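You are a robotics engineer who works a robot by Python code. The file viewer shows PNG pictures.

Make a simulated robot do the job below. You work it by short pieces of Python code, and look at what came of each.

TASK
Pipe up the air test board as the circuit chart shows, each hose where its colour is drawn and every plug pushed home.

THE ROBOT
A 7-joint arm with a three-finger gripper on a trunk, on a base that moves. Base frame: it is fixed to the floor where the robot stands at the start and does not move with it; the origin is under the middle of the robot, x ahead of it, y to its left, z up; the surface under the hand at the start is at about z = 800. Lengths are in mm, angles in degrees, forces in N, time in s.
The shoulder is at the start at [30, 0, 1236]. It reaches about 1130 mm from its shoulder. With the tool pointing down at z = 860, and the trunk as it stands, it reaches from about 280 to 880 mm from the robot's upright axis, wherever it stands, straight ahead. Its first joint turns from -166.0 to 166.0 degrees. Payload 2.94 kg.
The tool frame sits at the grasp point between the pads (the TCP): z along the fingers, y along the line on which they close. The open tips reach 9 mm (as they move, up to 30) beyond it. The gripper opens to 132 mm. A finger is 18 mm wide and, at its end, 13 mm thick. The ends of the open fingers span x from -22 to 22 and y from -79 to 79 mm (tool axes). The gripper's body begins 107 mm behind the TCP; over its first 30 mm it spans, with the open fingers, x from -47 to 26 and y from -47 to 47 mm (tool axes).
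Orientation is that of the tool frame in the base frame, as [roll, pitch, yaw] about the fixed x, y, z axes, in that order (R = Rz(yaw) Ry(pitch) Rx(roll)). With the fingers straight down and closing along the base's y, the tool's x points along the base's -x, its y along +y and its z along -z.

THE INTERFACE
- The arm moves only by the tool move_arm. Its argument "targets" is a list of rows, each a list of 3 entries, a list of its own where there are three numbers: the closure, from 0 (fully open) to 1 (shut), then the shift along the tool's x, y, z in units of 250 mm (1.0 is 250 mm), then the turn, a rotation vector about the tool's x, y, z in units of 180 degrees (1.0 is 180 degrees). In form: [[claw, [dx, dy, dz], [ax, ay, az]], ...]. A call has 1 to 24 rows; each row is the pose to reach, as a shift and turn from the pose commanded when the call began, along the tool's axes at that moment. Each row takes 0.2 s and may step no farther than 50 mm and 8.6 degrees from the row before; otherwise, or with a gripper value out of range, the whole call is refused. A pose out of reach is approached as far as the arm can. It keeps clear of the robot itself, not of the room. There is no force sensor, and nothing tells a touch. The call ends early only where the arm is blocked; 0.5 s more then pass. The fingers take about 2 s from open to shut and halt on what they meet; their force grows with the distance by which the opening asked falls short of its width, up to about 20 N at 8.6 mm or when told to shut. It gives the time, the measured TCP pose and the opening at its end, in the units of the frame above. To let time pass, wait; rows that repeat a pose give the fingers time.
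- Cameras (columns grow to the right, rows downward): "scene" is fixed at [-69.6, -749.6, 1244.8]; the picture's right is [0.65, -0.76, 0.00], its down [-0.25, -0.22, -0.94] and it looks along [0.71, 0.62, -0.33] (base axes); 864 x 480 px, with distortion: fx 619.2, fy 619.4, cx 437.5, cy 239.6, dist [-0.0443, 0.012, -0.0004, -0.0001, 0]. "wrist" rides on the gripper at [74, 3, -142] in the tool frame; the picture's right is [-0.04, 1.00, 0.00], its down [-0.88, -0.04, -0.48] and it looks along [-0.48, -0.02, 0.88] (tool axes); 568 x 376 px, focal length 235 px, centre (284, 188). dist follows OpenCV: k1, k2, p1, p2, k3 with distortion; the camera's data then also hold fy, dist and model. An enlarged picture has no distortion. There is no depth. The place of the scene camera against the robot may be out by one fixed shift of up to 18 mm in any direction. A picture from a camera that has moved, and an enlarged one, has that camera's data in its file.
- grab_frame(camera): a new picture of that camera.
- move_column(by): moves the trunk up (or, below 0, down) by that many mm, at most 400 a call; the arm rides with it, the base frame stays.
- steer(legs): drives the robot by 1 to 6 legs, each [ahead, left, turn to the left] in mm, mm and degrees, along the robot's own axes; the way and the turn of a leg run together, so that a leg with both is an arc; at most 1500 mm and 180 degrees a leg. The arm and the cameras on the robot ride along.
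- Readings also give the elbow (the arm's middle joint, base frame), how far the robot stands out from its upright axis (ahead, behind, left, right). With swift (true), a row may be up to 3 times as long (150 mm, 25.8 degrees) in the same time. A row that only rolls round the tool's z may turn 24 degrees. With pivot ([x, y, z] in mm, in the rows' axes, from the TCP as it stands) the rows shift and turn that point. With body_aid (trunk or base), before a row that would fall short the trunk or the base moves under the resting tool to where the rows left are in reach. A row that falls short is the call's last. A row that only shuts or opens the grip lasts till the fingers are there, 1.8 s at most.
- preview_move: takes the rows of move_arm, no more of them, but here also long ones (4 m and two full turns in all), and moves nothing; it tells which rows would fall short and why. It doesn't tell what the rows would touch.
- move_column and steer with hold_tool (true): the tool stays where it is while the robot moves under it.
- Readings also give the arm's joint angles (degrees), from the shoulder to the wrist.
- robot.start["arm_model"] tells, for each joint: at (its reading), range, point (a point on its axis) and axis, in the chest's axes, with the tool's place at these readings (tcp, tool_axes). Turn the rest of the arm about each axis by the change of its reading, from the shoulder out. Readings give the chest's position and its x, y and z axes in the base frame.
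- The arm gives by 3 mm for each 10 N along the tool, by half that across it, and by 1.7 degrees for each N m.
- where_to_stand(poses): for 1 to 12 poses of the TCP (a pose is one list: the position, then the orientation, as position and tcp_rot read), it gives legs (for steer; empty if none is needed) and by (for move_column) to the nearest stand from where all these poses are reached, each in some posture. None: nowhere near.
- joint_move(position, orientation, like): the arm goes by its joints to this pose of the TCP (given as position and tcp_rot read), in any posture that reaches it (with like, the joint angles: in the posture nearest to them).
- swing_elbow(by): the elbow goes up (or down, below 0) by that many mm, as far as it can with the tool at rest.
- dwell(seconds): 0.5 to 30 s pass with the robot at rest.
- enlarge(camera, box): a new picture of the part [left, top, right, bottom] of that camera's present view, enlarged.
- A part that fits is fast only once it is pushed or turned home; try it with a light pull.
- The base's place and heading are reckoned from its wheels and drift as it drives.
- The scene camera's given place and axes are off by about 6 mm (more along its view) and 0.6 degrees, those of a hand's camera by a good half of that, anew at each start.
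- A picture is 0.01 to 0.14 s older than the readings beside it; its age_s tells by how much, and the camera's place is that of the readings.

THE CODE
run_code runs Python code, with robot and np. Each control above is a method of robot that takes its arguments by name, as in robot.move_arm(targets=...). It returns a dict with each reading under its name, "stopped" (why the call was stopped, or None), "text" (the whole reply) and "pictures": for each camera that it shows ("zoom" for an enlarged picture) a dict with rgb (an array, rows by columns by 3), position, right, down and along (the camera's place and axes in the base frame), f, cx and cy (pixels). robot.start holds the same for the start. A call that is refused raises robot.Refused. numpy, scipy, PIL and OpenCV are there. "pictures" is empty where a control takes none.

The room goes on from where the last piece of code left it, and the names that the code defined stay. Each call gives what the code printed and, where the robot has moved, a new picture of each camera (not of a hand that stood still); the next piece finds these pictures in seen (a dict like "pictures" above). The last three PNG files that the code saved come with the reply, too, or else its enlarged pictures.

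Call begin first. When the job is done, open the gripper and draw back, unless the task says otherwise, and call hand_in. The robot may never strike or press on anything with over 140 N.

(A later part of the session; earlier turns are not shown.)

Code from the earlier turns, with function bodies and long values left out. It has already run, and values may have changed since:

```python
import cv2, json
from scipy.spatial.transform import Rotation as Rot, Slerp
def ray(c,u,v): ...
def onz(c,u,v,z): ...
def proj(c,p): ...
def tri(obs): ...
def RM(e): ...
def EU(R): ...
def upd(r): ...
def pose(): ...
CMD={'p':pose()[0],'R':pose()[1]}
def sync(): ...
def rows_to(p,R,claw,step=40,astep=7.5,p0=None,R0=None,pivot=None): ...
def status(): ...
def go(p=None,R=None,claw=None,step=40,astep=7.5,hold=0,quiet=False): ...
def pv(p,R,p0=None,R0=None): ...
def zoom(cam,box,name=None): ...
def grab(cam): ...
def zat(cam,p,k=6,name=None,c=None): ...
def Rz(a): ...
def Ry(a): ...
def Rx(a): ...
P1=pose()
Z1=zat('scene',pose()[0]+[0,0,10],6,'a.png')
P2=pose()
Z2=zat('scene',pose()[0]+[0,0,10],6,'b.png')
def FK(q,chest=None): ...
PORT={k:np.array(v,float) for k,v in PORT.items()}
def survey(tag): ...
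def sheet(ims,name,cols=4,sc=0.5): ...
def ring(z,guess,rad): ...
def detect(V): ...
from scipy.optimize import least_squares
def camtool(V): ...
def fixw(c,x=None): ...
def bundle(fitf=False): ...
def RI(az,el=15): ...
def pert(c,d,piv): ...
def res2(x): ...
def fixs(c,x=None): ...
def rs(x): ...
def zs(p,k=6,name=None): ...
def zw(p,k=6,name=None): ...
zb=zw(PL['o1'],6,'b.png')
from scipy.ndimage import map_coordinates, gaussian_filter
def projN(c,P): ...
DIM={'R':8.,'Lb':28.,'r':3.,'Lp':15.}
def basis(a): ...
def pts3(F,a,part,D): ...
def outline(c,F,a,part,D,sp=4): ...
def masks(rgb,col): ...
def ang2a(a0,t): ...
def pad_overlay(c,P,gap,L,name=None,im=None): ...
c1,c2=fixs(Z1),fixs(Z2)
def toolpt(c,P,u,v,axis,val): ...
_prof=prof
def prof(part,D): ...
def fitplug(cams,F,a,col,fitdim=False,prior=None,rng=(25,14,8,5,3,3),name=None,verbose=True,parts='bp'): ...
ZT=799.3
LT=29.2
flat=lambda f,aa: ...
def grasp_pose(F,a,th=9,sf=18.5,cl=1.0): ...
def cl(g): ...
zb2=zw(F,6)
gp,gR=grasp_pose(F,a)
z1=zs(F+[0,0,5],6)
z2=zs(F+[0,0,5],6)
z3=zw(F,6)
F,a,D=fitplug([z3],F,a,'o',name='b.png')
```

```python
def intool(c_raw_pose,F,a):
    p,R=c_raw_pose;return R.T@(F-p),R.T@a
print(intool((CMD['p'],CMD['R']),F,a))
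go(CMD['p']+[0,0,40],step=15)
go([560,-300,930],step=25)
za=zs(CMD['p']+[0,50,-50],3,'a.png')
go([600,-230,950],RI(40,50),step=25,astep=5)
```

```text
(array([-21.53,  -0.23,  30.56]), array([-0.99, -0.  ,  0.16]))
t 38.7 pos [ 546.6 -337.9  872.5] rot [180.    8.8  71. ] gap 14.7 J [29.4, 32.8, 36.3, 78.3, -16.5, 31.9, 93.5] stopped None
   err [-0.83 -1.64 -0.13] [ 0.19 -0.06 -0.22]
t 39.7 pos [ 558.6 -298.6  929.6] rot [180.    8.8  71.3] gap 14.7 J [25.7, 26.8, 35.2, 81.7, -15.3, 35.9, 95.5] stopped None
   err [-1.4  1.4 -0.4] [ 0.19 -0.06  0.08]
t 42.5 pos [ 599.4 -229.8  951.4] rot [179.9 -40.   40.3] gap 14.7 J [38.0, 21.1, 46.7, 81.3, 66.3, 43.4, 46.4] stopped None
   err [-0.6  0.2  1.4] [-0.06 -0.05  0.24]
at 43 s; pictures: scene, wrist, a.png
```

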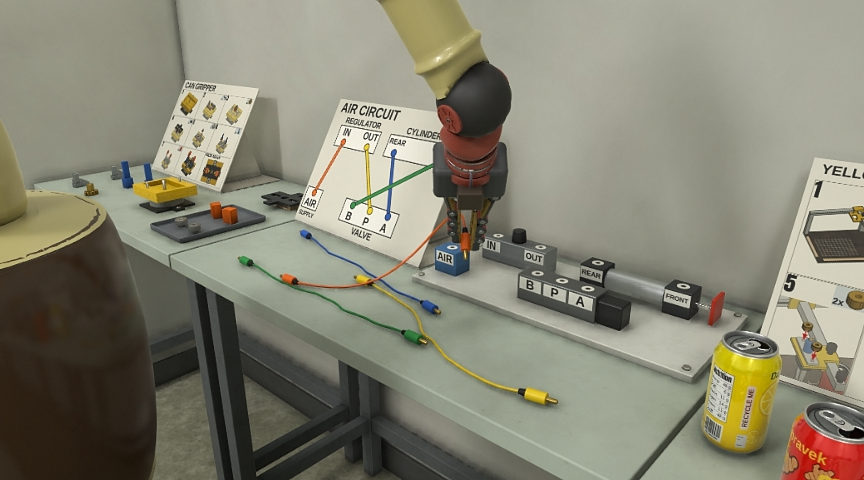

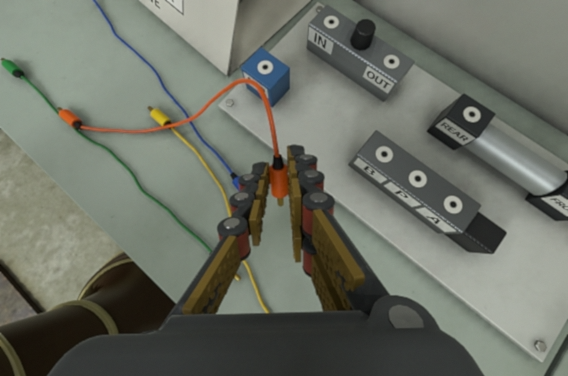

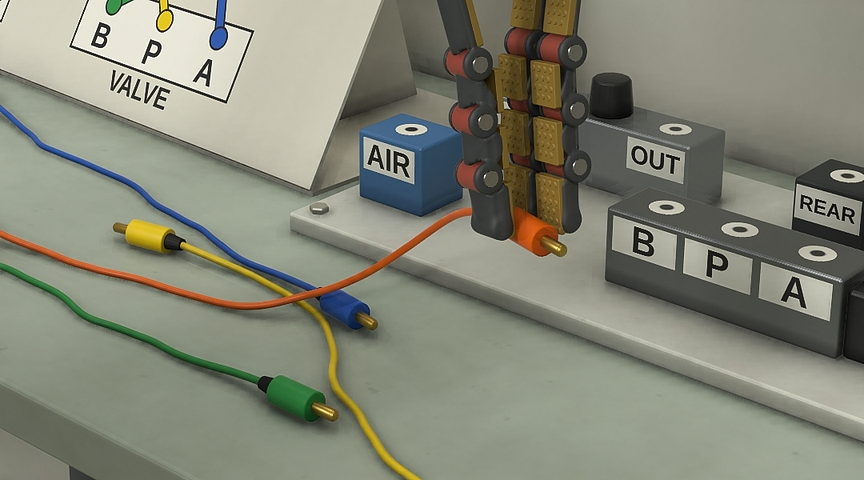

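```python
HELD={'F':np.array([-20.5,0,30.]),'a':np.array([-0.988,0,0.156]),'col':'o'}
def held(): return CMD['p']+CMD['R']@HELD['F'],CMD['R']@HELD['a']
def align_R(az):
    R=RI(az,9);a=R@HELD['a'];ax=np.cross(a,[0,0,-1.]);s=np.linalg.norm(ax)
    return (Rot.from_rotvec(ax/s*np.arcsin(s)).as_matrix() if s>1e-6 else np.eye(3))@R
def above(port,h,R): return PORT[port]+[0,0,h+DIM['Lp']]-R@HELD['F']
def wrist_corr(verbose=True):
    w=fixw(grab('wrist'));ob=[]
    for k,p in PORT.items():
        if k in USED or (p-w['position'])@w['along']<50: continue
        u,v=proj(w,p)
        if 10<u<558 and 10<v<310:
            z=fixw(zat('wrist',p,6,c=w));d=(p-z['position'])@z['along'];g=proj(z,p)
            e=ring(z,g,9.8*z['f']/d)
            if e and np.linalg.norm(np.array(e[0])-g)*d/z['f']<4: ob.append((k,z,np.array(e[0])+.5,d))
    piv=CMD['p'].copy()
    def rf(x): return np.concatenate([(proj(pert(z,x,piv),PORT[k])-uv)*d/z['f']/0.06 for k,z,uv,d in ob]+[x[:3]/.8,x[3:]/.12])
    s=least_squares(rf,np.zeros(6),loss='soft_l1')
    if verbose: print('corr',s.x,[o[0] for o in ob],'res',np.abs(s.fun[:2*len(ob)]).max()*.06 if ob else None)
    return lambda c: pert(c,s.x,piv)
USED=set()
def measure(port=None,name='a.png',scene=True,rng=(25,14,8,5,3,3),prior=None):
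    F,a=held();cor=wrist_corr()
    mid=F+a*2
    cs=[cor(zw(mid,6))]
    F1,a1,_=fitplug(cs,F,a,HELD['col'],rng=rng,prior=prior,name=None if scene else name)
    if scene:
        cs.append(zs(mid,6));F1,a1,_=fitplug(cs,F1,a1,HELD['col'],name=name,rng=rng[1:],prior=prior)
    HELD['F'],HELD['a']=intool((CMD['p'],CMD['R']),F1,a1)
    print('in tool',HELD['F'],np.round(HELD['a'],3).tolist())
    if port: print('tip-port',F1+a1*DIM['Lp']-PORT[port],'F-port',F1-PORT[port],'tilt',np.degrees(a1[:2]))
    return F1,a1,cs
R=align_R(15)
go(above('AIR',50,R)+[-50,-30,0],RI(25,25),step=25,astep=5)
go(above('AIR',15,R),R,step=20,astep=5,hold=2)
F,a,cs=measure('AIR')
```

```text
t 44.7 pos [ 647.2 -141.1  944.5] rot [179.9 -64.8  25.1] gap 14.7 J [31.6, 16.7, 66.1, 78.7, 114.1, 55.9, 18.5] stopped None
   err [-0.34  0.49  0.31] [-0.12  0.16  0.01]
t 47.0 pos [ 697.  -110.4  908. ] rot [179.  -81.2  16.1] gap 14.7 J [23.8, 28.6, 73.1, 66.2, 139.4, 72.1, 7.7] stopped None
   err [-0.54  1.19 -1.19] [-0.1  -0.21  0.11]
corr [-0.57 -0.27  0.63  0.02 -0.12  0.03] ['AIR', 'IN', 'OUT', 'B', 'REAR'] res 0.5014494185747033
plug F [ 723.85 -104.17  881.96] a [-0.033, -0.016, -0.999] tip [ 723.41 -104.38  868.47] rms 0.61 [(0, 'b', 110), (0, 'p', 38)] 
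plug F [ 724.   -104.12  881.88] a [-0.036, -0.017, -0.999] tip [ 723.5  -104.35  868.39] rms 0.62 [(0, 'b', 111), (0, 'p', 38), (1, 'b', 2)] 
in tool [-22.69  -0.37  31.41] [-0.993, 0.007, 0.117]
tip-port [ 0.43  0.4  12.63] F-port [ 0.92  0.63 26.12] tilt [-2.09 -0.98]
at 47 s; pictures: scene, wrist, a.png
```

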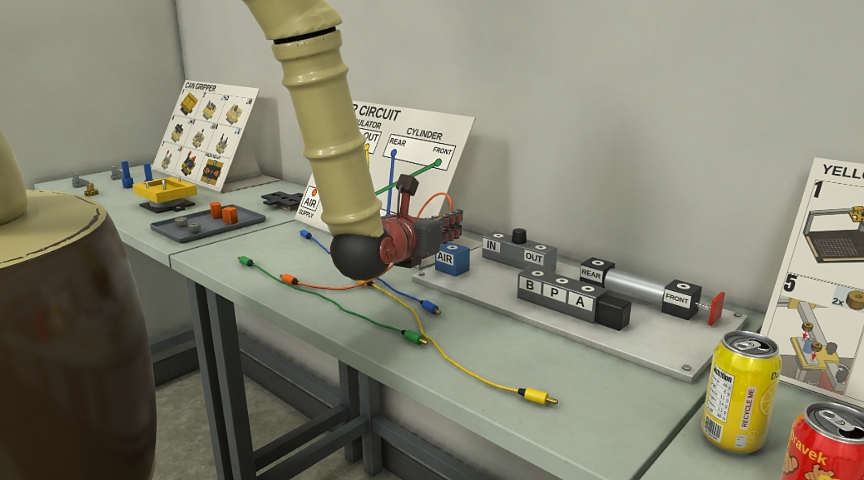

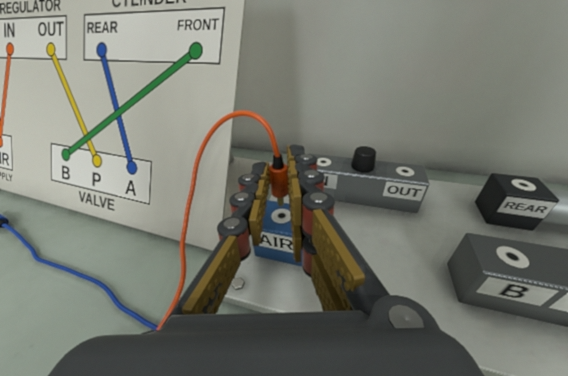

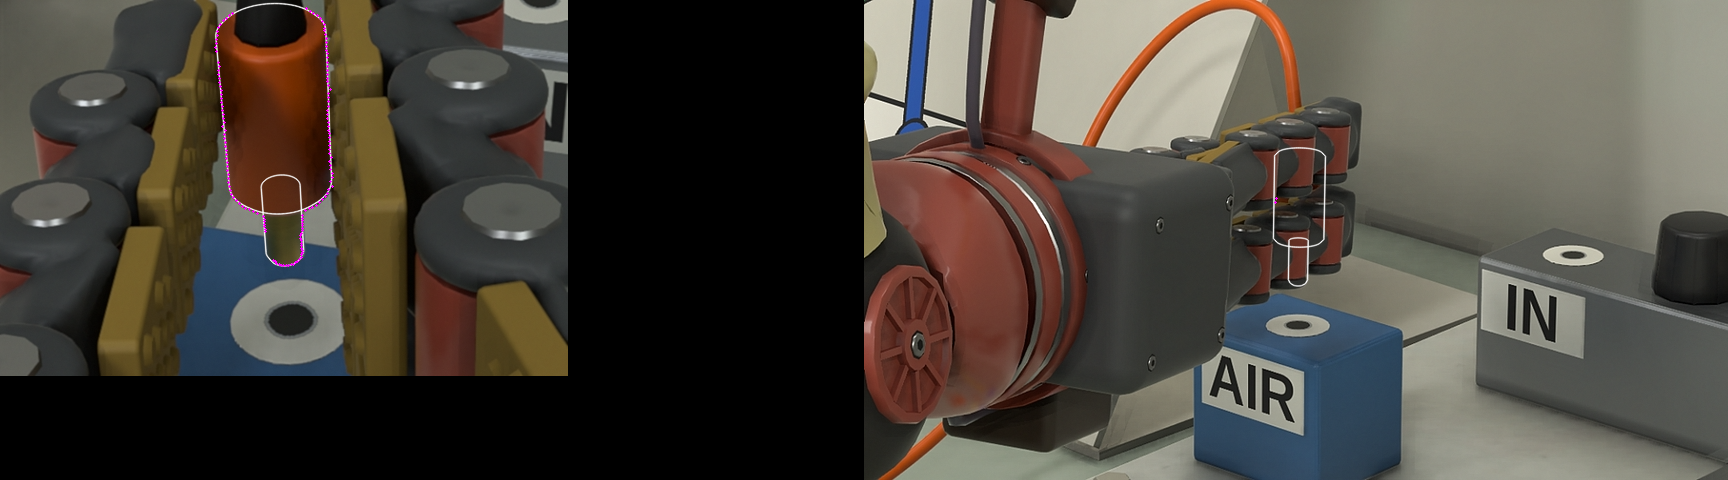

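```python
def CM(c): return np.array([c['right'],c['down'],c['along']]).T
def incam(c,F,a): return CM(c).T@(F-c['position']),CM(c).T@a
def fromcam(c,F,a): return c['position']+CM(c)@F,CM(c)@a
print('mono now',incam(cs[0],F,a))
Fg,ag,_=fitplug([z3],[540,-358.1,806.8],[-0.324,-0.946,0],'o',prior=flat)
print('at grasp',incam(z3,Fg,ag), z3['position'])
go(CMD['p']+[-20,-20,30],step=20)
go([660,-200,935],RI(35,45),step=25,astep=5,hold=2)
F,a,cs=measure(None)
print('stereo',incam(cs[0],F,a))
```

```text
mono now (array([ -3.52,   4.53, 203.91]), array([0.04, 0.82, 0.57]))
plug F [ 539.16 -360.03  806.79] a [-0.324, -0.946, -0.0] tip [ 534.78 -372.8   806.79] rms 0.59 [(0, 'b', 110), (0, 'p', 49)] 
at grasp (array([ -3.54,   4.61, 202.1 ]), array([0.04, 0.8 , 0.6 ])) [ 587.24 -243.75  965.05]
t 48.2 pos [ 676.7 -131.3  940.2] rot [179.  -81.2  16. ] gap 14.7 J [27.3, 23.0, 73.4, 71.1, 135.7, 72.2, 8.6] stopped None
   err [-0.84  0.29  1.01] [-0.1  -0.21  0.01]
t 50.6 pos [ 659.5 -200.6  936. ] rot [179.7 -44.7  35.1] gap 14.7 J [33.1, 24.5, 48.4, 77.3, 79.6, 41.6, 43.3] stopped None
   err [-0.5 -0.6  1. ] [-0.35  0.12 -0.11]
corr [-0.31 -1.11 -0.18 -0.06  0.02  0.04] ['AIR', 'IN', 'OUT', 'B', 'P', 'A', 'REAR'] res 0.04399039773546482
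plug F [ 664.38 -196.01  896.72] a [-0.492, -0.351, -0.797] tip [ 657.74 -200.75  885.96] rms 0.49 [(0, 'b', 103), (0, 'p', 48)] 
plug F [ 664.03 -196.4   899.16] a [-0.493, -0.355, -0.794] tip [ 657.37 -201.19  888.44] rms 0.63 [(0, 'b', 108), (0, 'p', 50), (1, 'b', 58), (1, 'p', 39)] 
in tool [-21.55  -0.64  29.13] [-0.991, 0.007, 0.132]
stereo (array([ -3.47,   4.46, 202.17]), array([0.04, 0.81, 0.59]))
at 51 s; pictures: scene, wrist, a.png
```

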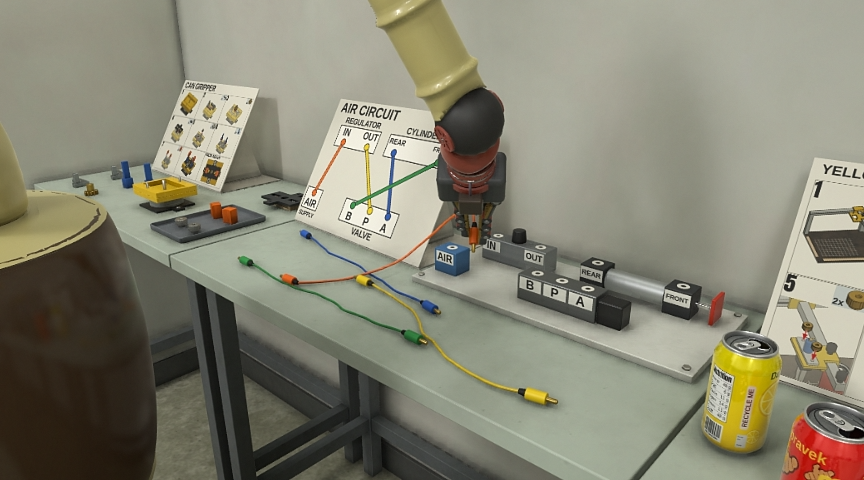

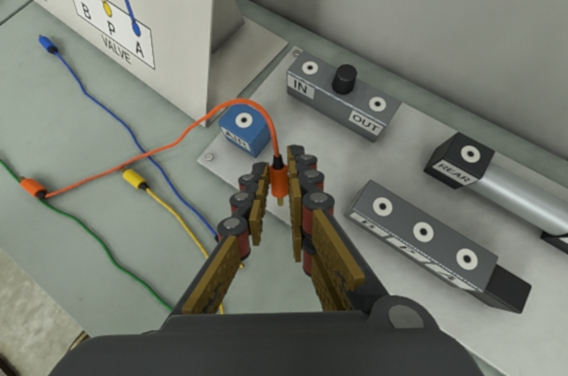

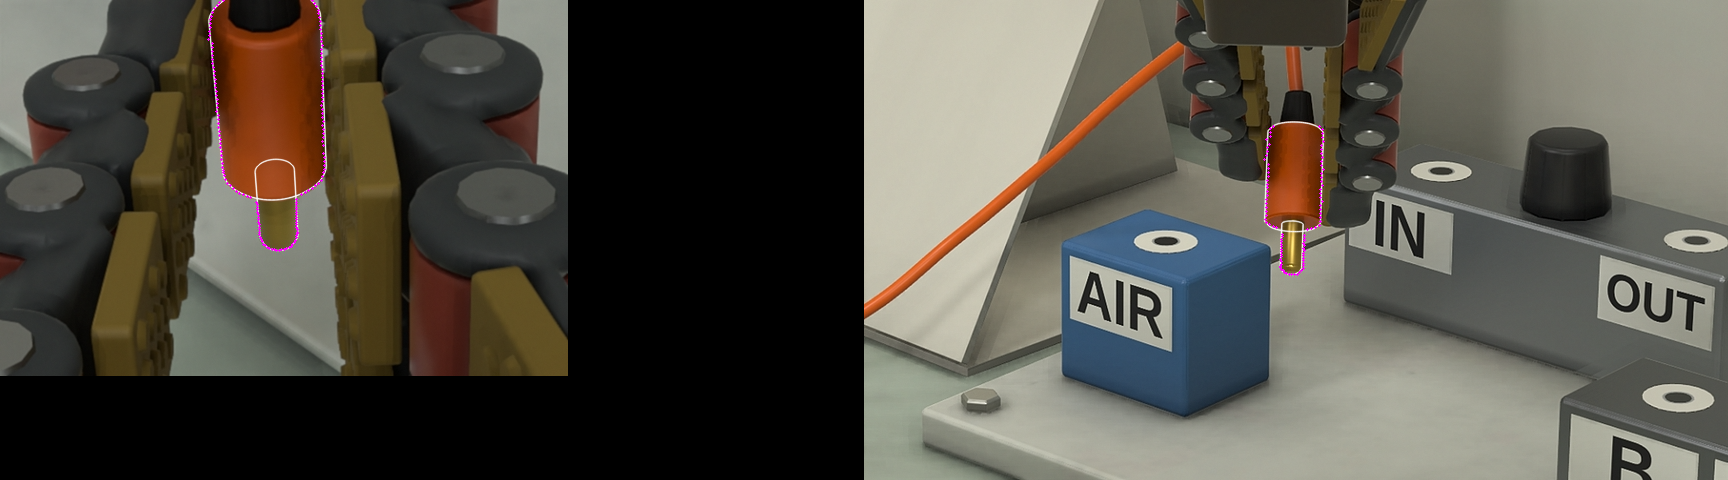

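```python
HELD['cam']=incam(cs[0],F,a)
def ringfit(z,P):
    L=gaussian_filter(cv2.cvtColor(z['rgb'],cv2.COLOR_RGB2LAB)[...,0].astype(float),.8)
    sat=cv2.cvtColor(z['rgb'],cv2.COLOR_RGB2HSV)[...,1].astype(float)
    th=np.linspace(0,2*np.pi,90,endpoint=False);C=np.stack([np.cos(th),np.sin(th),0*th],1)
    q=projN(z,P+9.79*C);t=np.roll(q,-1,0)-np.roll(q,1,0);n=np.stack([t[:,1],-t[:,0]],1);n/=np.linalg.norm(n,axis=1)[:,None]
    c0=projN(z,P[None])[0];n*=np.sign(((q-c0)*n).sum(1))[:,None]
    s=z['f']/((P-z['position'])@z['along']);sh=np.zeros(2)
    for R_ in [3*s,1.5*s,.7*s,3,3]:
        ts=np.arange(-R_,R_,.25);X=(q+sh)[:,None]+ts[None,:,None]*n[:,None]
        def smp(im,off): Y=X+off*n[:,None]-.5;return map_coordinates(im,[Y[...,1],Y[...,0]],order=1,mode='nearest')
        G=(smp(L,-1)-smp(L,1))*(smp(sat,-3)<60)*(smp(L,-3)>70)*((smp(sat,3)<70)|(k_is_air(P)&(smp(z['rgb'][...,2].astype(float),3)>smp(z['rgb'][...,0].astype(float),3))))
        j=G.argmax(1);ok=(G.max(1)>8)&(j>0)&(j<len(ts)-1)
        if ok.sum()<30: return None
        r=least_squares(lambda x:n[ok]@x[:2]+x[2]*(R_<=3)-ts[j][ok],np.zeros(3),loss='cauchy',f_scale=max(.4,R_/5));sh=sh+r.x[:2]
    if (np.abs(r.fun)<.6).sum()<48 or abs(r.x[2])>1.5: return None
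    return c0+sh
def k_is_air(P): return bool(np.linalg.norm(P-PORT['AIR'])<1)
def wrist_corr(verbose=True):
    w=fixw(grab('wrist'));ob=[]
    for k,p in PORT.items():
        if k in USED or (p-w['position'])@w['along']<50: continue
        u,v=proj(w,p)
        if 10<u<558 and 10<v<310:
            z=fixw(zat('wrist',p,6,c=w));d=(p-z['position'])@z['along'];uv=ringfit(z,p)
            if uv is not None: ob.append((k,z,uv,d))
    piv=CMD['p'].copy()
    def rf(x): return np.concatenate([(proj(pert(z,x,piv),PORT[k])-uv)*d/z['f']/0.06 for k,z,uv,d in ob]+[x[:3]/.8,x[3:]/.12])
    s=least_squares(rf,np.zeros(6),loss='soft_l1')
    if verbose: print('corr',s.x,[o[0] for o in ob],'res',np.abs(s.fun[:2*len(ob)]).max()*.06 if ob else None)
    return lambda c: pert(c,s.x,piv)
def mono(port=None,name='a.png',rng=(14,8,5,3,3),wa=30):
    cor=wrist_corr();F,a=held();c=cor(zw(F-a*4,6))
    F0,a0=fromcam(c,*HELD['cam']);d0=(F0-13*a0-c['position'])@c['along']
    pr=lambda f,aa:np.concatenate([[((f-13*aa-c['position'])@c['along']-d0)*30],(aa-a0)*wa])
    F1,a1,_=fitplug([c],F0,a0,HELD['col'],rng=rng,prior=pr,name=name)
    f,aa=incam(c,F1,a1);print('moved in hand',f-HELD['cam'][0],np.degrees(aa-HELD['cam'][1]))
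    HELD['F'],HELD['a']=intool((CMD['p'],CMD['R']),F1,a1)
    if port:
        print('tip-port',F1+a1*DIM['Lp']-PORT[port],'F-port',F1-PORT[port],'tilt',np.degrees(a1[:2]))
    return F1,a1,c
R=align_R(15)
go(above('AIR',40,R)+[-20,-20,0],RI(20,15),step=25,astep=5)
go(above('AIR',10,R),R,step=15,astep=5,hold=2)
F,a,c=mono('AIR')
R=align_R(15)
go(above('AIR',3,R),R,step=5,hold=2)
F,a,c=mono('AIR',name='b.png')
```

```text
t 52.4 pos [ 677.7 -130.8  934.1] rot [179.4 -74.7  20.5] gap 14.7 J [28.8, 22.3, 69.6, 72.7, 126.9, 65.2, 12.4] stopped None
   err [-0.44  1.48 -0.37] [-0.25  0.23 -0.08]
t 54.0 pos [ 697.7 -111.6  905.1] rot [-178.1  -82.2   13.1] gap 14.7 J [24.0, 30.4, 72.5, 65.7, 139.4, 73.6, 7.7] stopped None
   err [-0.44  0.68  0.63] [-0.21  0.16 -0.02]
corr [ 0.13 -2.22  0.61 -0.07 -0.03 -0.1 ] ['IN', 'OUT', 'REAR'] res 0.020103737693922836
plug F [ 723.56 -104.93  879.41] a [-0.001, 0.002, -1.0] tip [ 723.55 -104.9   865.91] rms 0.55 [(0, 'b', 105), (0, 'p', 33)] 
moved in hand [-0.06 -0.01 -0.  ] [-0.18  0.05 -0.05]
tip-port [ 0.47 -0.15 10.15] F-port [ 0.49 -0.18 23.65] tilt [-0.05  0.13]
t 54.9 pos [ 696.6 -111.9  898.2] rot [-178.2  -82.2   13.2] gap 14.7 J [23.9, 31.5, 72.5, 64.9, 139.5, 73.9, 7.4] stopped None
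   err [-1.03  0.14  0.88] [-0.09  0.21 -0.02]
corr [-1.43 -0.25  1.37 -0.06 -0.02 -0.05] ['IN', 'OUT', 'REAR'] res 0.010338516828544465
plug F [ 723.09 -104.49  872.22] a [-0.004, -0.003, -1.0] tip [ 723.03 -104.53  858.72] rms 0.54 [(0, 'b', 105), (0, 'p', 42)] 
moved in hand [ 0.01  0.02 -0.05] [ 0.04  0.27 -0.36]
tip-port [-0.04  0.22  2.96] F-port [ 0.01  0.26 16.46] tilt [-0.24 -0.17]
at 55 s; pictures: scene, wrist, a.png, b.png
```

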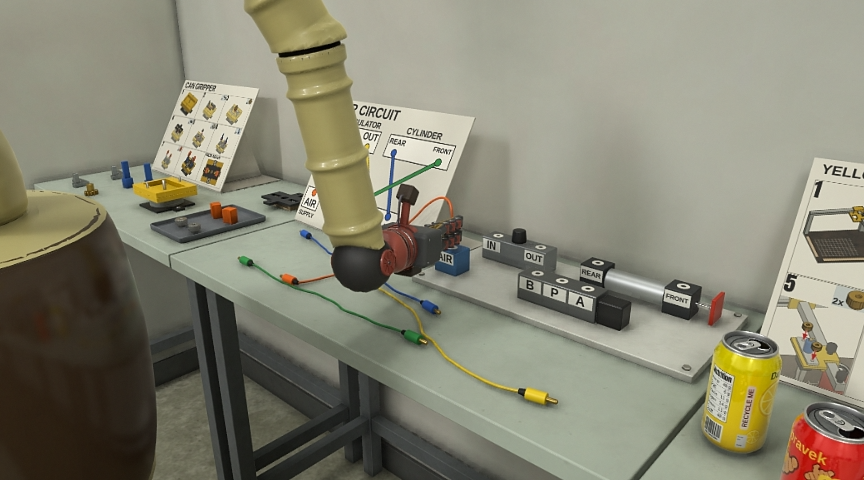

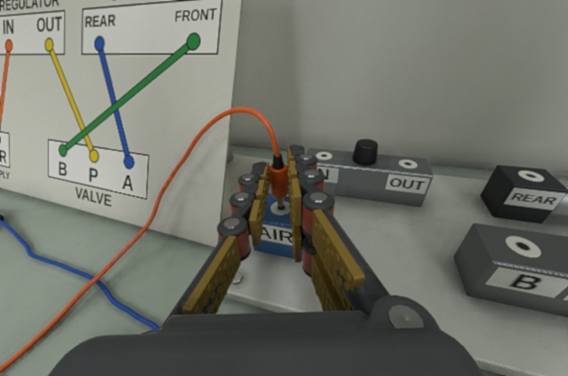

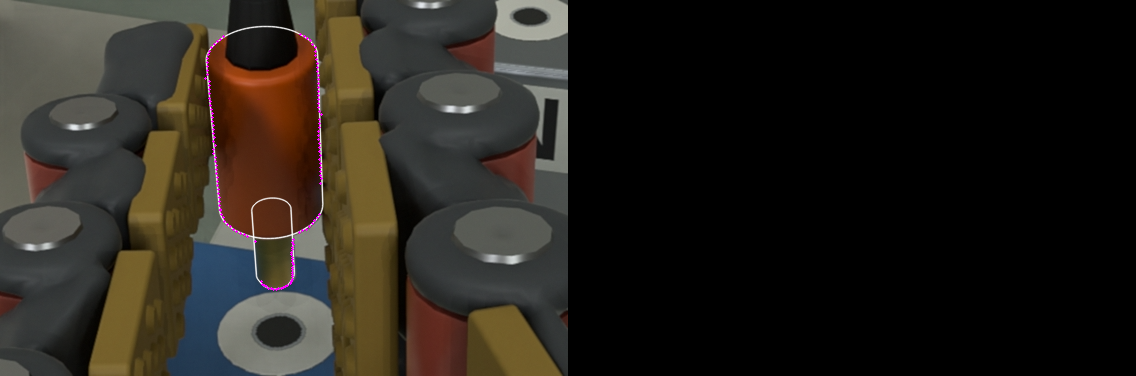

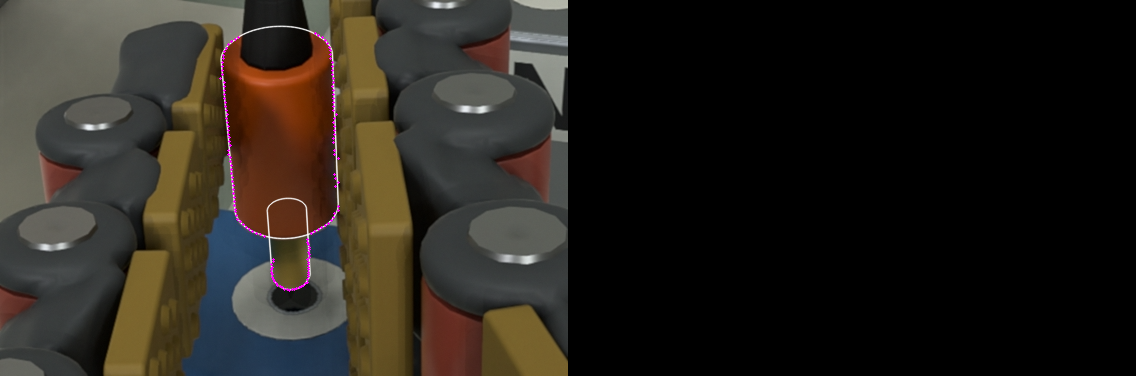

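```python
def mono(port=None,name='a.png',rng=(14,8,5,3,3),wa=30,parts='bp'):
    cor=wrist_corr();F,a=held();c=cor(zw(F-a*4,6))
    F0,a0=fromcam(c,*HELD['cam']);d0=(F0-13*a0-c['position'])@c['along']
    pr=lambda f,aa:np.concatenate([[((f-13*aa-c['position'])@c['along']-d0)*30],(aa-a0)*wa])
    F1,a1,_=fitplug([c],F0,a0,HELD['col'],rng=rng,prior=pr,name=name,parts=parts,verbose=False)
    f,aa=incam(c,F1,a1);print('moved in hand',f-HELD['cam'][0],np.degrees(aa-HELD['cam'][1]))
    if parts=='bp': HELD['F'],HELD['a']=intool((CMD['p'],CMD['R']),F1,a1)
    if port:
        print('tip-port',F1+a1*DIM['Lp']-PORT[port],'F-port',F1-PORT[port],'tilt',np.degrees(a1[:2]),'cmd F-port',held()[0]-PORT[port])
    return F1,a1,c
ims=[]
for h in [-4,-8,-11]:
    go(above('AIR',h,CMD['R']),step=2,hold=2)
    F,a,c=mono('AIR',name=None,parts='b',wa=200);ims.append(c['rgb'])
    if F[2]-held()[0][2]>1.5: break
sheet(ims,'a.png',3,1)
zs(PORT['AIR']+[0,0,10],6,'b.png')
```

```text
t 56.2 pos [ 698.4 -113.3  892.1] rot [-178.2  -82.4   13.3] gap 14.7 J [23.9, 32.8, 72.4, 64.0, 139.6, 74.2, 7.2] stopped None
   err [ 0.78 -1.    1.74] [-0.05  0.01  0.08]
corr [-0.48  1.08  0.83  0.03 -0.02  0.08] ['IN', 'OUT', 'REAR'] res 0.030380991046413883
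moved in hand [-0.02 -0.05 -0.  ] [-0.    0.01 -0.01]
tip-port [ 0.24 -0.05 -3.32] F-port [ 0.19 -0.06 10.18] tilt [0.22 0.06] cmd F-port [0.  0.  9.5]
t 57.1 pos [ 698.4 -112.2  888.4] rot [-178.   -82.5   13.1] gap 14.7 J [24.0, 33.5, 72.3, 63.4, 139.5, 74.4, 7.2] stopped None
   err [0.78 0.1  2.04] [ 0.   -0.08  0.08]
corr [-0.03 -0.48 -0.31 -0.05  0.02  0.04] ['IN', 'OUT', 'REAR'] res 0.022503292837325682
moved in hand [-0.03 -0.1  -0.  ] [-0.02 -0.04  0.06]
tip-port [ 0.29 -0.04 -6.85] F-port [ 0.2  -0.08  6.65] tilt [0.38 0.15] cmd F-port [0.  0.  5.5]
t 58.0 pos [ 696.6 -112.3  885.3] rot [-178.   -82.6   13.2] gap 14.7 J [24.0, 34.0, 72.2, 63.0, 139.5, 74.6, 7.2] stopped None
   err [-1.02 -0.    1.94] [ 0.02 -0.18  0.18]
corr [ 0.09 -0.36  0.82 -0.   -0.03  0.17] ['IN', 'OUT', 'B', 'REAR'] res 0.021702123563567276
moved in hand [-0.02 -0.12  0.03] [ 0.03 -0.04  0.05]
tip-port [ 0.34 -0.06 -8.51] F-port [ 0.18 -0.1   4.99] tilt [0.66 0.13] cmd F-port [0.  0.  2.5]
at 58 s; pictures: scene, wrist, a.png, b.png
```

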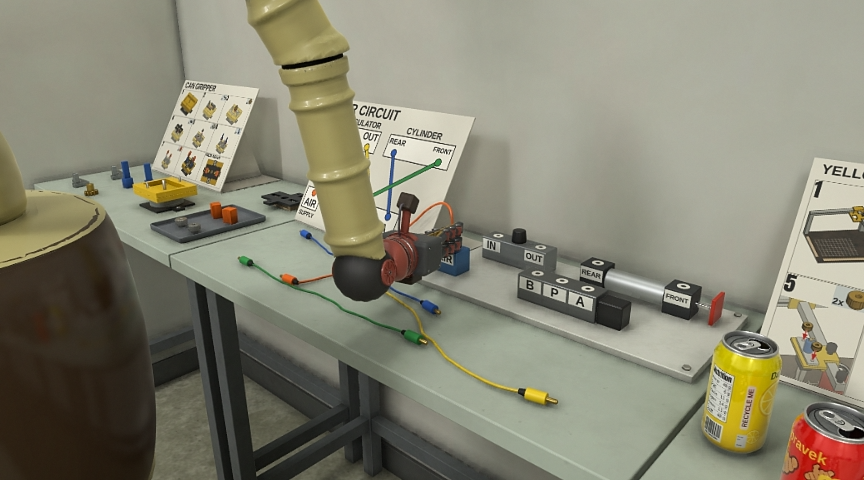

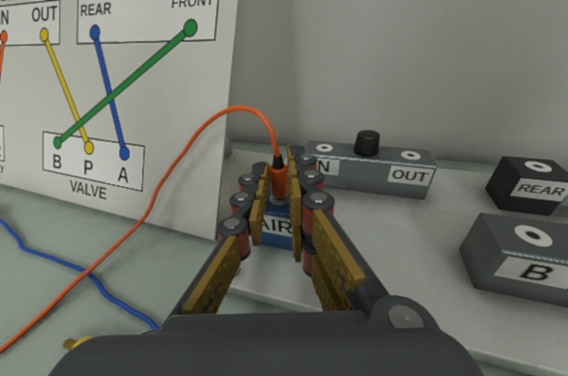

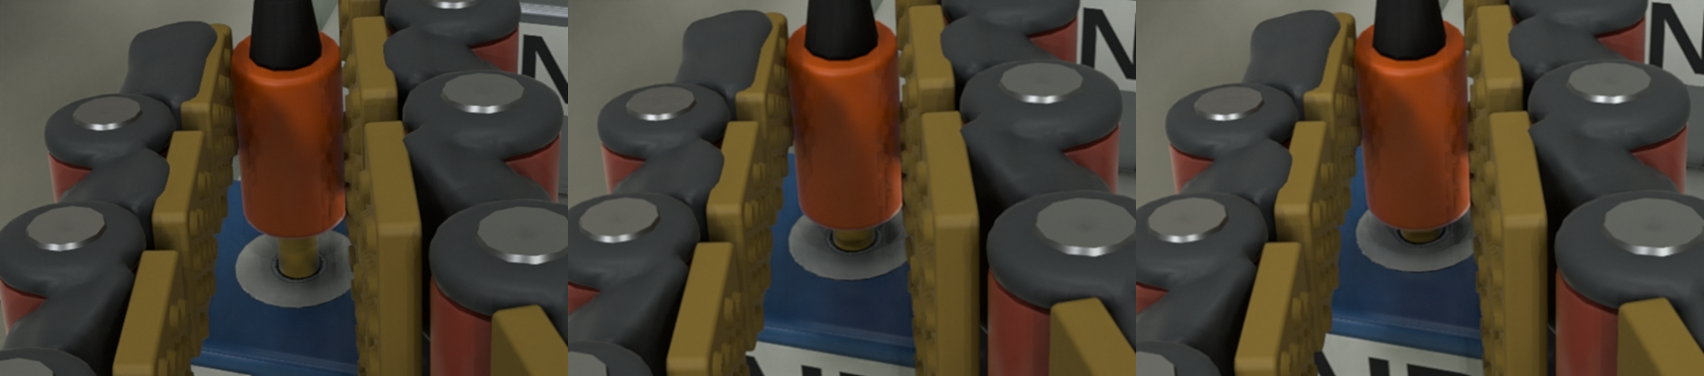

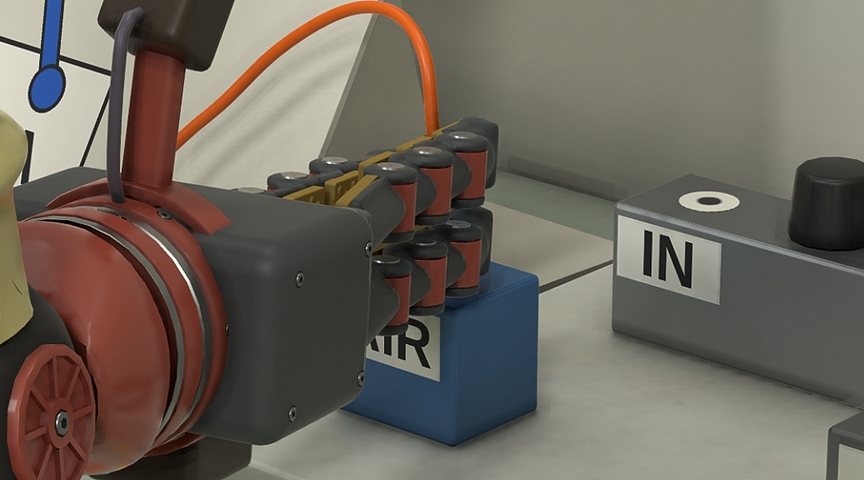

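```python
ims=[]
for h in [-13,-15,-17]:
    go(above('AIR',h,CMD['R']),step=2,hold=2)
    F,a,c=mono('AIR',name=None,parts='b',wa=200);ims.append(c['rgb'])
    if F[2]-held()[0][2]>5 or F[2]-PORT['AIR'][2]<0.4: break
sheet(ims,'a.png',3,1)
zs(PORT['AIR']+[0,0,10],6,'b.png')
```

```text
t 58.7 pos [ 697.4 -112.3  885.3] rot [-178.8  -82.8   13.8] gap 14.7 J [24.0, 34.3, 72.3, 62.8, 139.6, 74.9, 7.0] stopped None
   err [-0.22 -0.    3.94] [-0.03 -0.4  -0.01]
corr [-0.2   0.08 -1.16  0.03  0.04  0.04] ['IN', 'OUT', 'REAR'] res 0.023003003102456218
moved in hand [ 0.   -0.12  0.02] [ 0.08 -0.05  0.06]
tip-port [ 0.51  0.04 -9.14] F-port [0.32 0.04 4.35] tilt [0.82 0.02] cmd F-port [0.  0.  0.5]
t 59.4 pos [ 697.6 -111.5  885.2] rot [-178.2  -83.    13.4] gap 14.7 J [24.0, 34.7, 72.1, 62.5, 139.5, 74.9, 7.1] stopped None
   err [-0.02  0.8   5.84] [ 0.09 -0.57  0.18]
corr [-0.25 -1.01  0.74 -0.07 -0.02  0.08] ['IN', 'OUT', 'REAR'] res 0.04425840970284562
moved in hand [-0.  -0.1 -0. ] [ 0.03 -0.03  0.04]
tip-port [  0.89   0.15 -10.25] F-port [0.68 0.12 3.25] tilt [0.86 0.13] cmd F-port [ 0.   0.  -1.5]
t 60.4 pos [ 696.7 -112.4  881.8] rot [-178.8  -82.9   13.8] gap 14.7 J [24.0, 34.9, 72.2, 62.4, 139.6, 75.0, 6.9] stopped None
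   err [-0.92 -0.1   4.44] [-0.01 -0.49 -0.01]
corr [ 0.42 -0.55 -0.73  0.07  0.06  0.17] ['IN', 'OUT', 'B', 'REAR'] res 0.020444027930780432
moved in hand [-0.   -0.14  0.04] [ 0.1  -0.05  0.08]
tip-port [  0.34  -0.03 -12.69] F-port [ 0.13 -0.04  0.8 ] tilt [0.9  0.04] cmd F-port [ 0.   0.  -3.5]
at 60 s; pictures: scene, wrist, a.png, b.png
```

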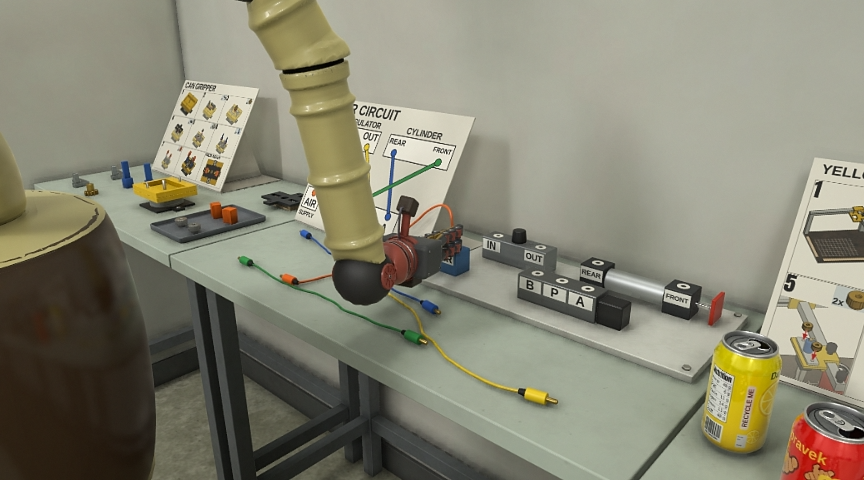

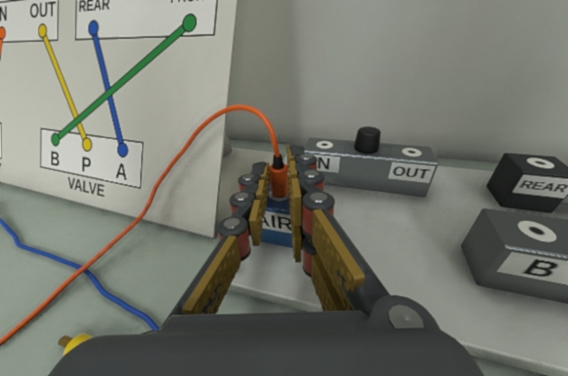

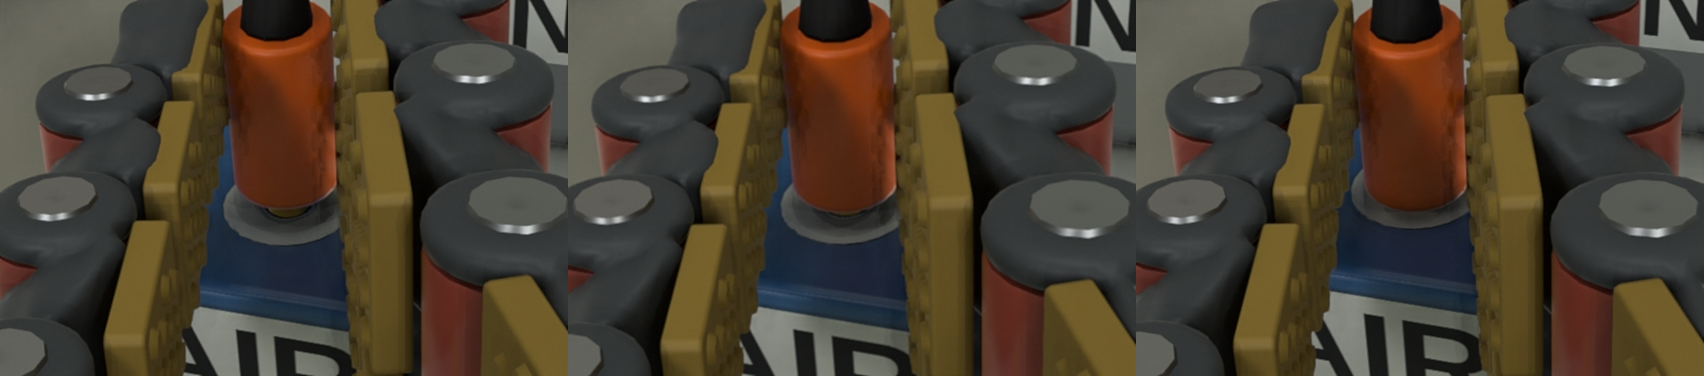

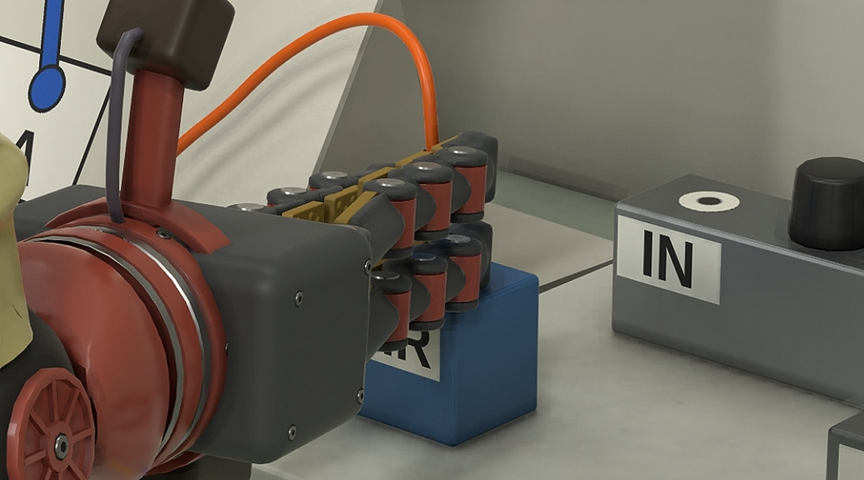

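```python
def seated(port,name=None,col=None,cams=None):
    # fit only the height of a plug standing in a port
    P=PORT[port];col=col or HELD['col']
    cs=cams or [wrist_corr()(zw(P+[0,0,10],6))]
    pr=lambda f,aa:np.concatenate([(f-P)[:2]*(30 if len(cs)==1 else 1),aa[:2]*100])
    F,a,_=fitplug(cs,P+[0,0,1],[0,0,-1.],col,prior=pr,parts='b',rng=(14,8,5,3,3),name=name,verbose=False)
    print(port,'F-port',F-P,'tilt',np.degrees(a[:2]));return F,a,cs[0]
go(above('AIR',-13,CMD['R']),step=2,hold=2)
F,a,c1=seated('AIR')
go(claw=cl(21),hold=2)
F,a,c2=seated('AIR')
go(CMD['p']+[0,0,3.0]+CMD['R'][:,2]*2,step=2,hold=1)
go(claw=1.0,hold=3)
F,a,c3=seated('AIR')
go(CMD['p']+[0,0,-5],step=2,hold=2)
F,a,c4=seated('AIR')
sheet([c['rgb'] for c in [c1,c2,c3,c4]],'a.png',2,1)
```

```text
t 61.3 pos [ 696.9 -112.3  882. ] rot [-178.6  -82.4   13.7] gap 14.7 J [23.9, 34.3, 72.3, 62.9, 139.8, 74.6, 6.9] stopped None
   err [-0.72 -0.    0.64] [-0.1  -0.    0.08]
corr [-0.21  0.94  0.23 -0.07 -0.01  0.11] ['IN', 'OUT', 'REAR'] res 0.012684166482046006
AIR F-port [ 0.01 -0.    1.06] tilt [ 0.06 -0.03]
t 62.7 pos [ 695.3 -111.   883.2] rot [-178.3  -82.3   13.3] gap 21.1 J [23.9, 34.2, 72.3, 63.1, 139.7, 74.6, 6.9] stopped None
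   err [-2.32  1.3   1.84] [-0.08  0.1  -0.02]
corr [-0.36  0.09 -1.13  0.02  0.04  0.05] ['IN', 'OUT', 'REAR'] res 0.01603710422127338
AIR F-port [ 0.02 -0.04  0.85] tilt [ 0.01 -0.02]
t 63.5 pos [ 698.4 -112.   884.7] rot [-178.3  -82.3   13.3] gap 21.1 J [23.8, 34.0, 72.2, 63.2, 139.8, 74.3, 7.0] stopped None
   err [-1.14 -0.22  0.6 ] [-0.08  0.1  -0.02]
t 65.1 pos [ 699.1 -112.4  884. ] rot [-178.3  -82.3   13.3] gap 14.8 J [23.8, 33.9, 72.1, 63.2, 139.8, 74.2, 7.1] stopped None
   err [-0.44 -0.62 -0.1 ] [-0.08  0.1  -0.02]
corr [-0.79 -1.55 -0.61  0.03  0.03 -0.06] ['IN', 'OUT', 'REAR'] res 0.019774004155273046
AIR F-port [ 0.02 -0.02  1.01] tilt [0.5  0.07]
t 66.2 pos [ 699.1 -111.9  883.6] rot [-178.2  -82.8   13. ] gap 14.8 J [23.8, 34.8, 72.0, 62.4, 139.8, 74.7, 7.2] stopped None
   err [-0.44 -0.12  4.5 ] [ 0.04 -0.38 -0.22]
corr [-1.61 -0.45 -0.81 -0.06  0.04 -0.03] ['IN', 'OUT', 'REAR'] res 0.027654331406396164
AIR F-port [ 0.02 -0.03  0.21] tilt [-0.26  1.02]
at 66 s; pictures: scene, wrist, a.png
```

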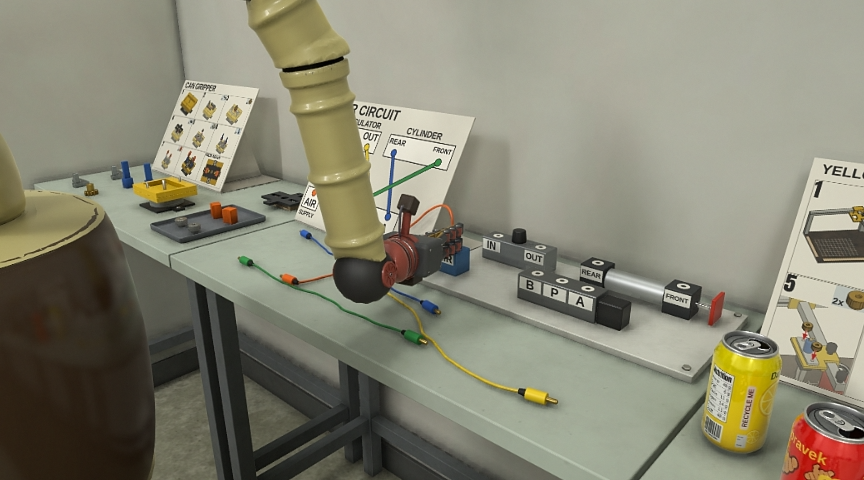

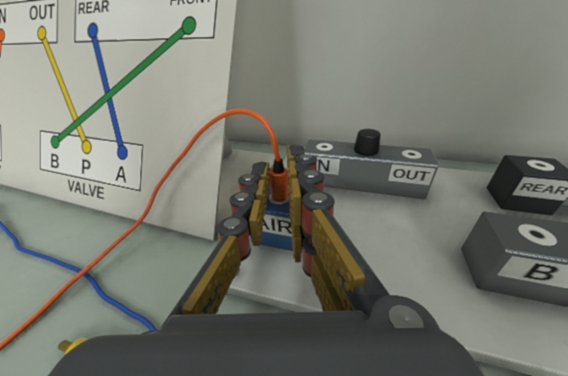

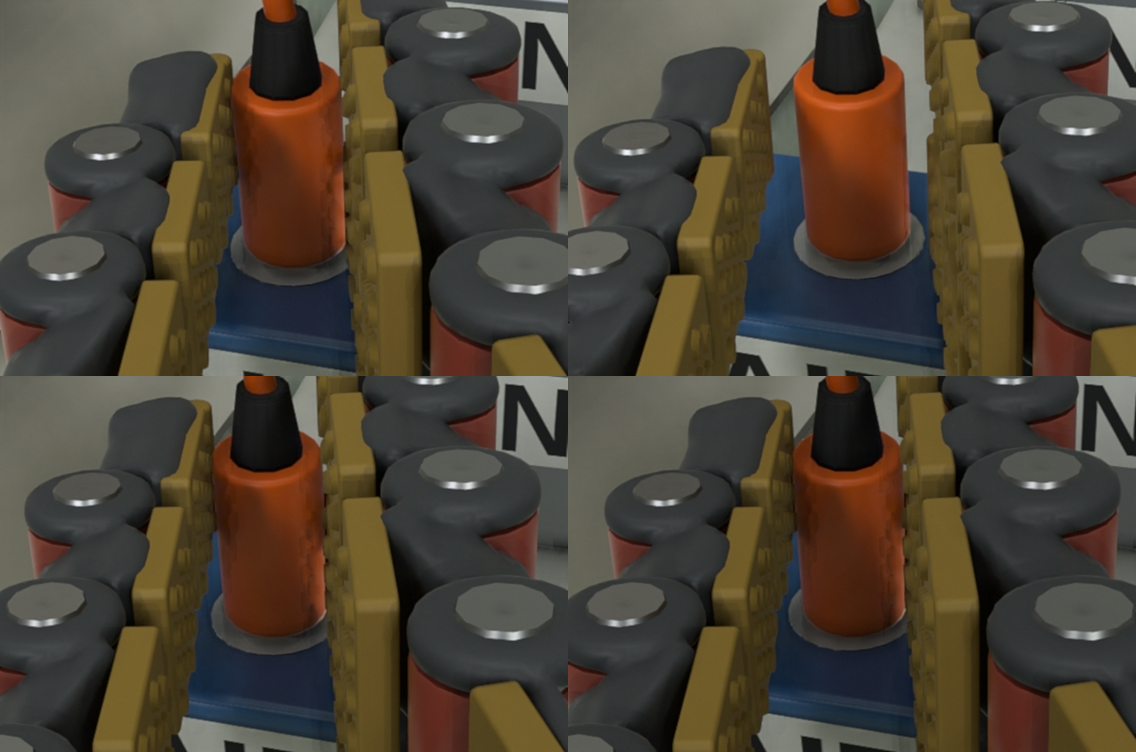

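```python
go(CMD['p']+[0,0,3.5],step=2)
go(claw=cl(26),hold=2)
go(CMD['p']-CMD['R'][:,2]*45+[0,0,8],step=15)
F,a,c=seated('AIR')
USED.add('AIR')
go(CMD['p']+[-30,-40,60],RI(25,30),step=25,astep=5)
go([590,-220,1000],RI(45,60),step=30)
z=zs(PORT['AIR']+[0,0,10],6,'a.png')
F,a,c=seated('AIR',cams=[z],name='b.png')
```

```text
t 66.8 pos [ 699.2 -111.8  883.6] rot [-178.1  -82.6   13.2] gap 14.8 J [23.8, 34.4, 72.1, 62.8, 139.8, 74.5, 7.1] stopped None
   err [-0.34 -0.02  1.  ] [ 0.01 -0.18  0.08]
t 68.0 pos [ 699.1 -112.3  883.9] rot [-177.8  -82.6   12.7] gap 26.1 J [23.8, 34.3, 72.1, 62.9, 139.8, 74.5, 7.1] stopped None
   err [-0.44 -0.52  1.3 ] [ 0.05 -0.17 -0.12]
t 69.4 pos [ 656.1 -123.8  897.8] rot [-178.   -82.4   12.8] gap 26.1 J [27.7, 29.2, 74.6, 68.5, 136.4, 77.0, 5.5] stopped None
   err [-0.36 -0.44  1.27] [-0.02  0.02 -0.22]
corr [-1.5   0.24 -1.28  0.03 -0.06 -0.02] ['IN', 'OUT', 'P', 'REAR'] res 0.02306550592551384
AIR F-port [ 0.02 -0.05 -0.19] tilt [-0.36  0.8 ]
t 70.9 pos [ 625.3 -162.9  956.8] rot [179.8 -60.2  25.2] gap 26.1 J [34.4, 13.1, 64.7, 81.8, 108.2, 51.9, 22.1] stopped None
   err [-1.16  0.46  0.27] [-0.01 -0.22  0.03]
t 72.2 pos [ 589.  -220.3  999.8] rot [-179.7  -30.1   44.9] gap 26.1 J [34.3, 18.0, 38.2, 87.4, 48.6, 41.3, 61.9] stopped None
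   err [-1.  -0.3 -0.2] [0.25 0.11 0.05]
AIR F-port [ 0.01 -0.01 -0.03] tilt [-0.15  0.16]
at 72 s; pictures: scene, wrist, a.png, b.png
```

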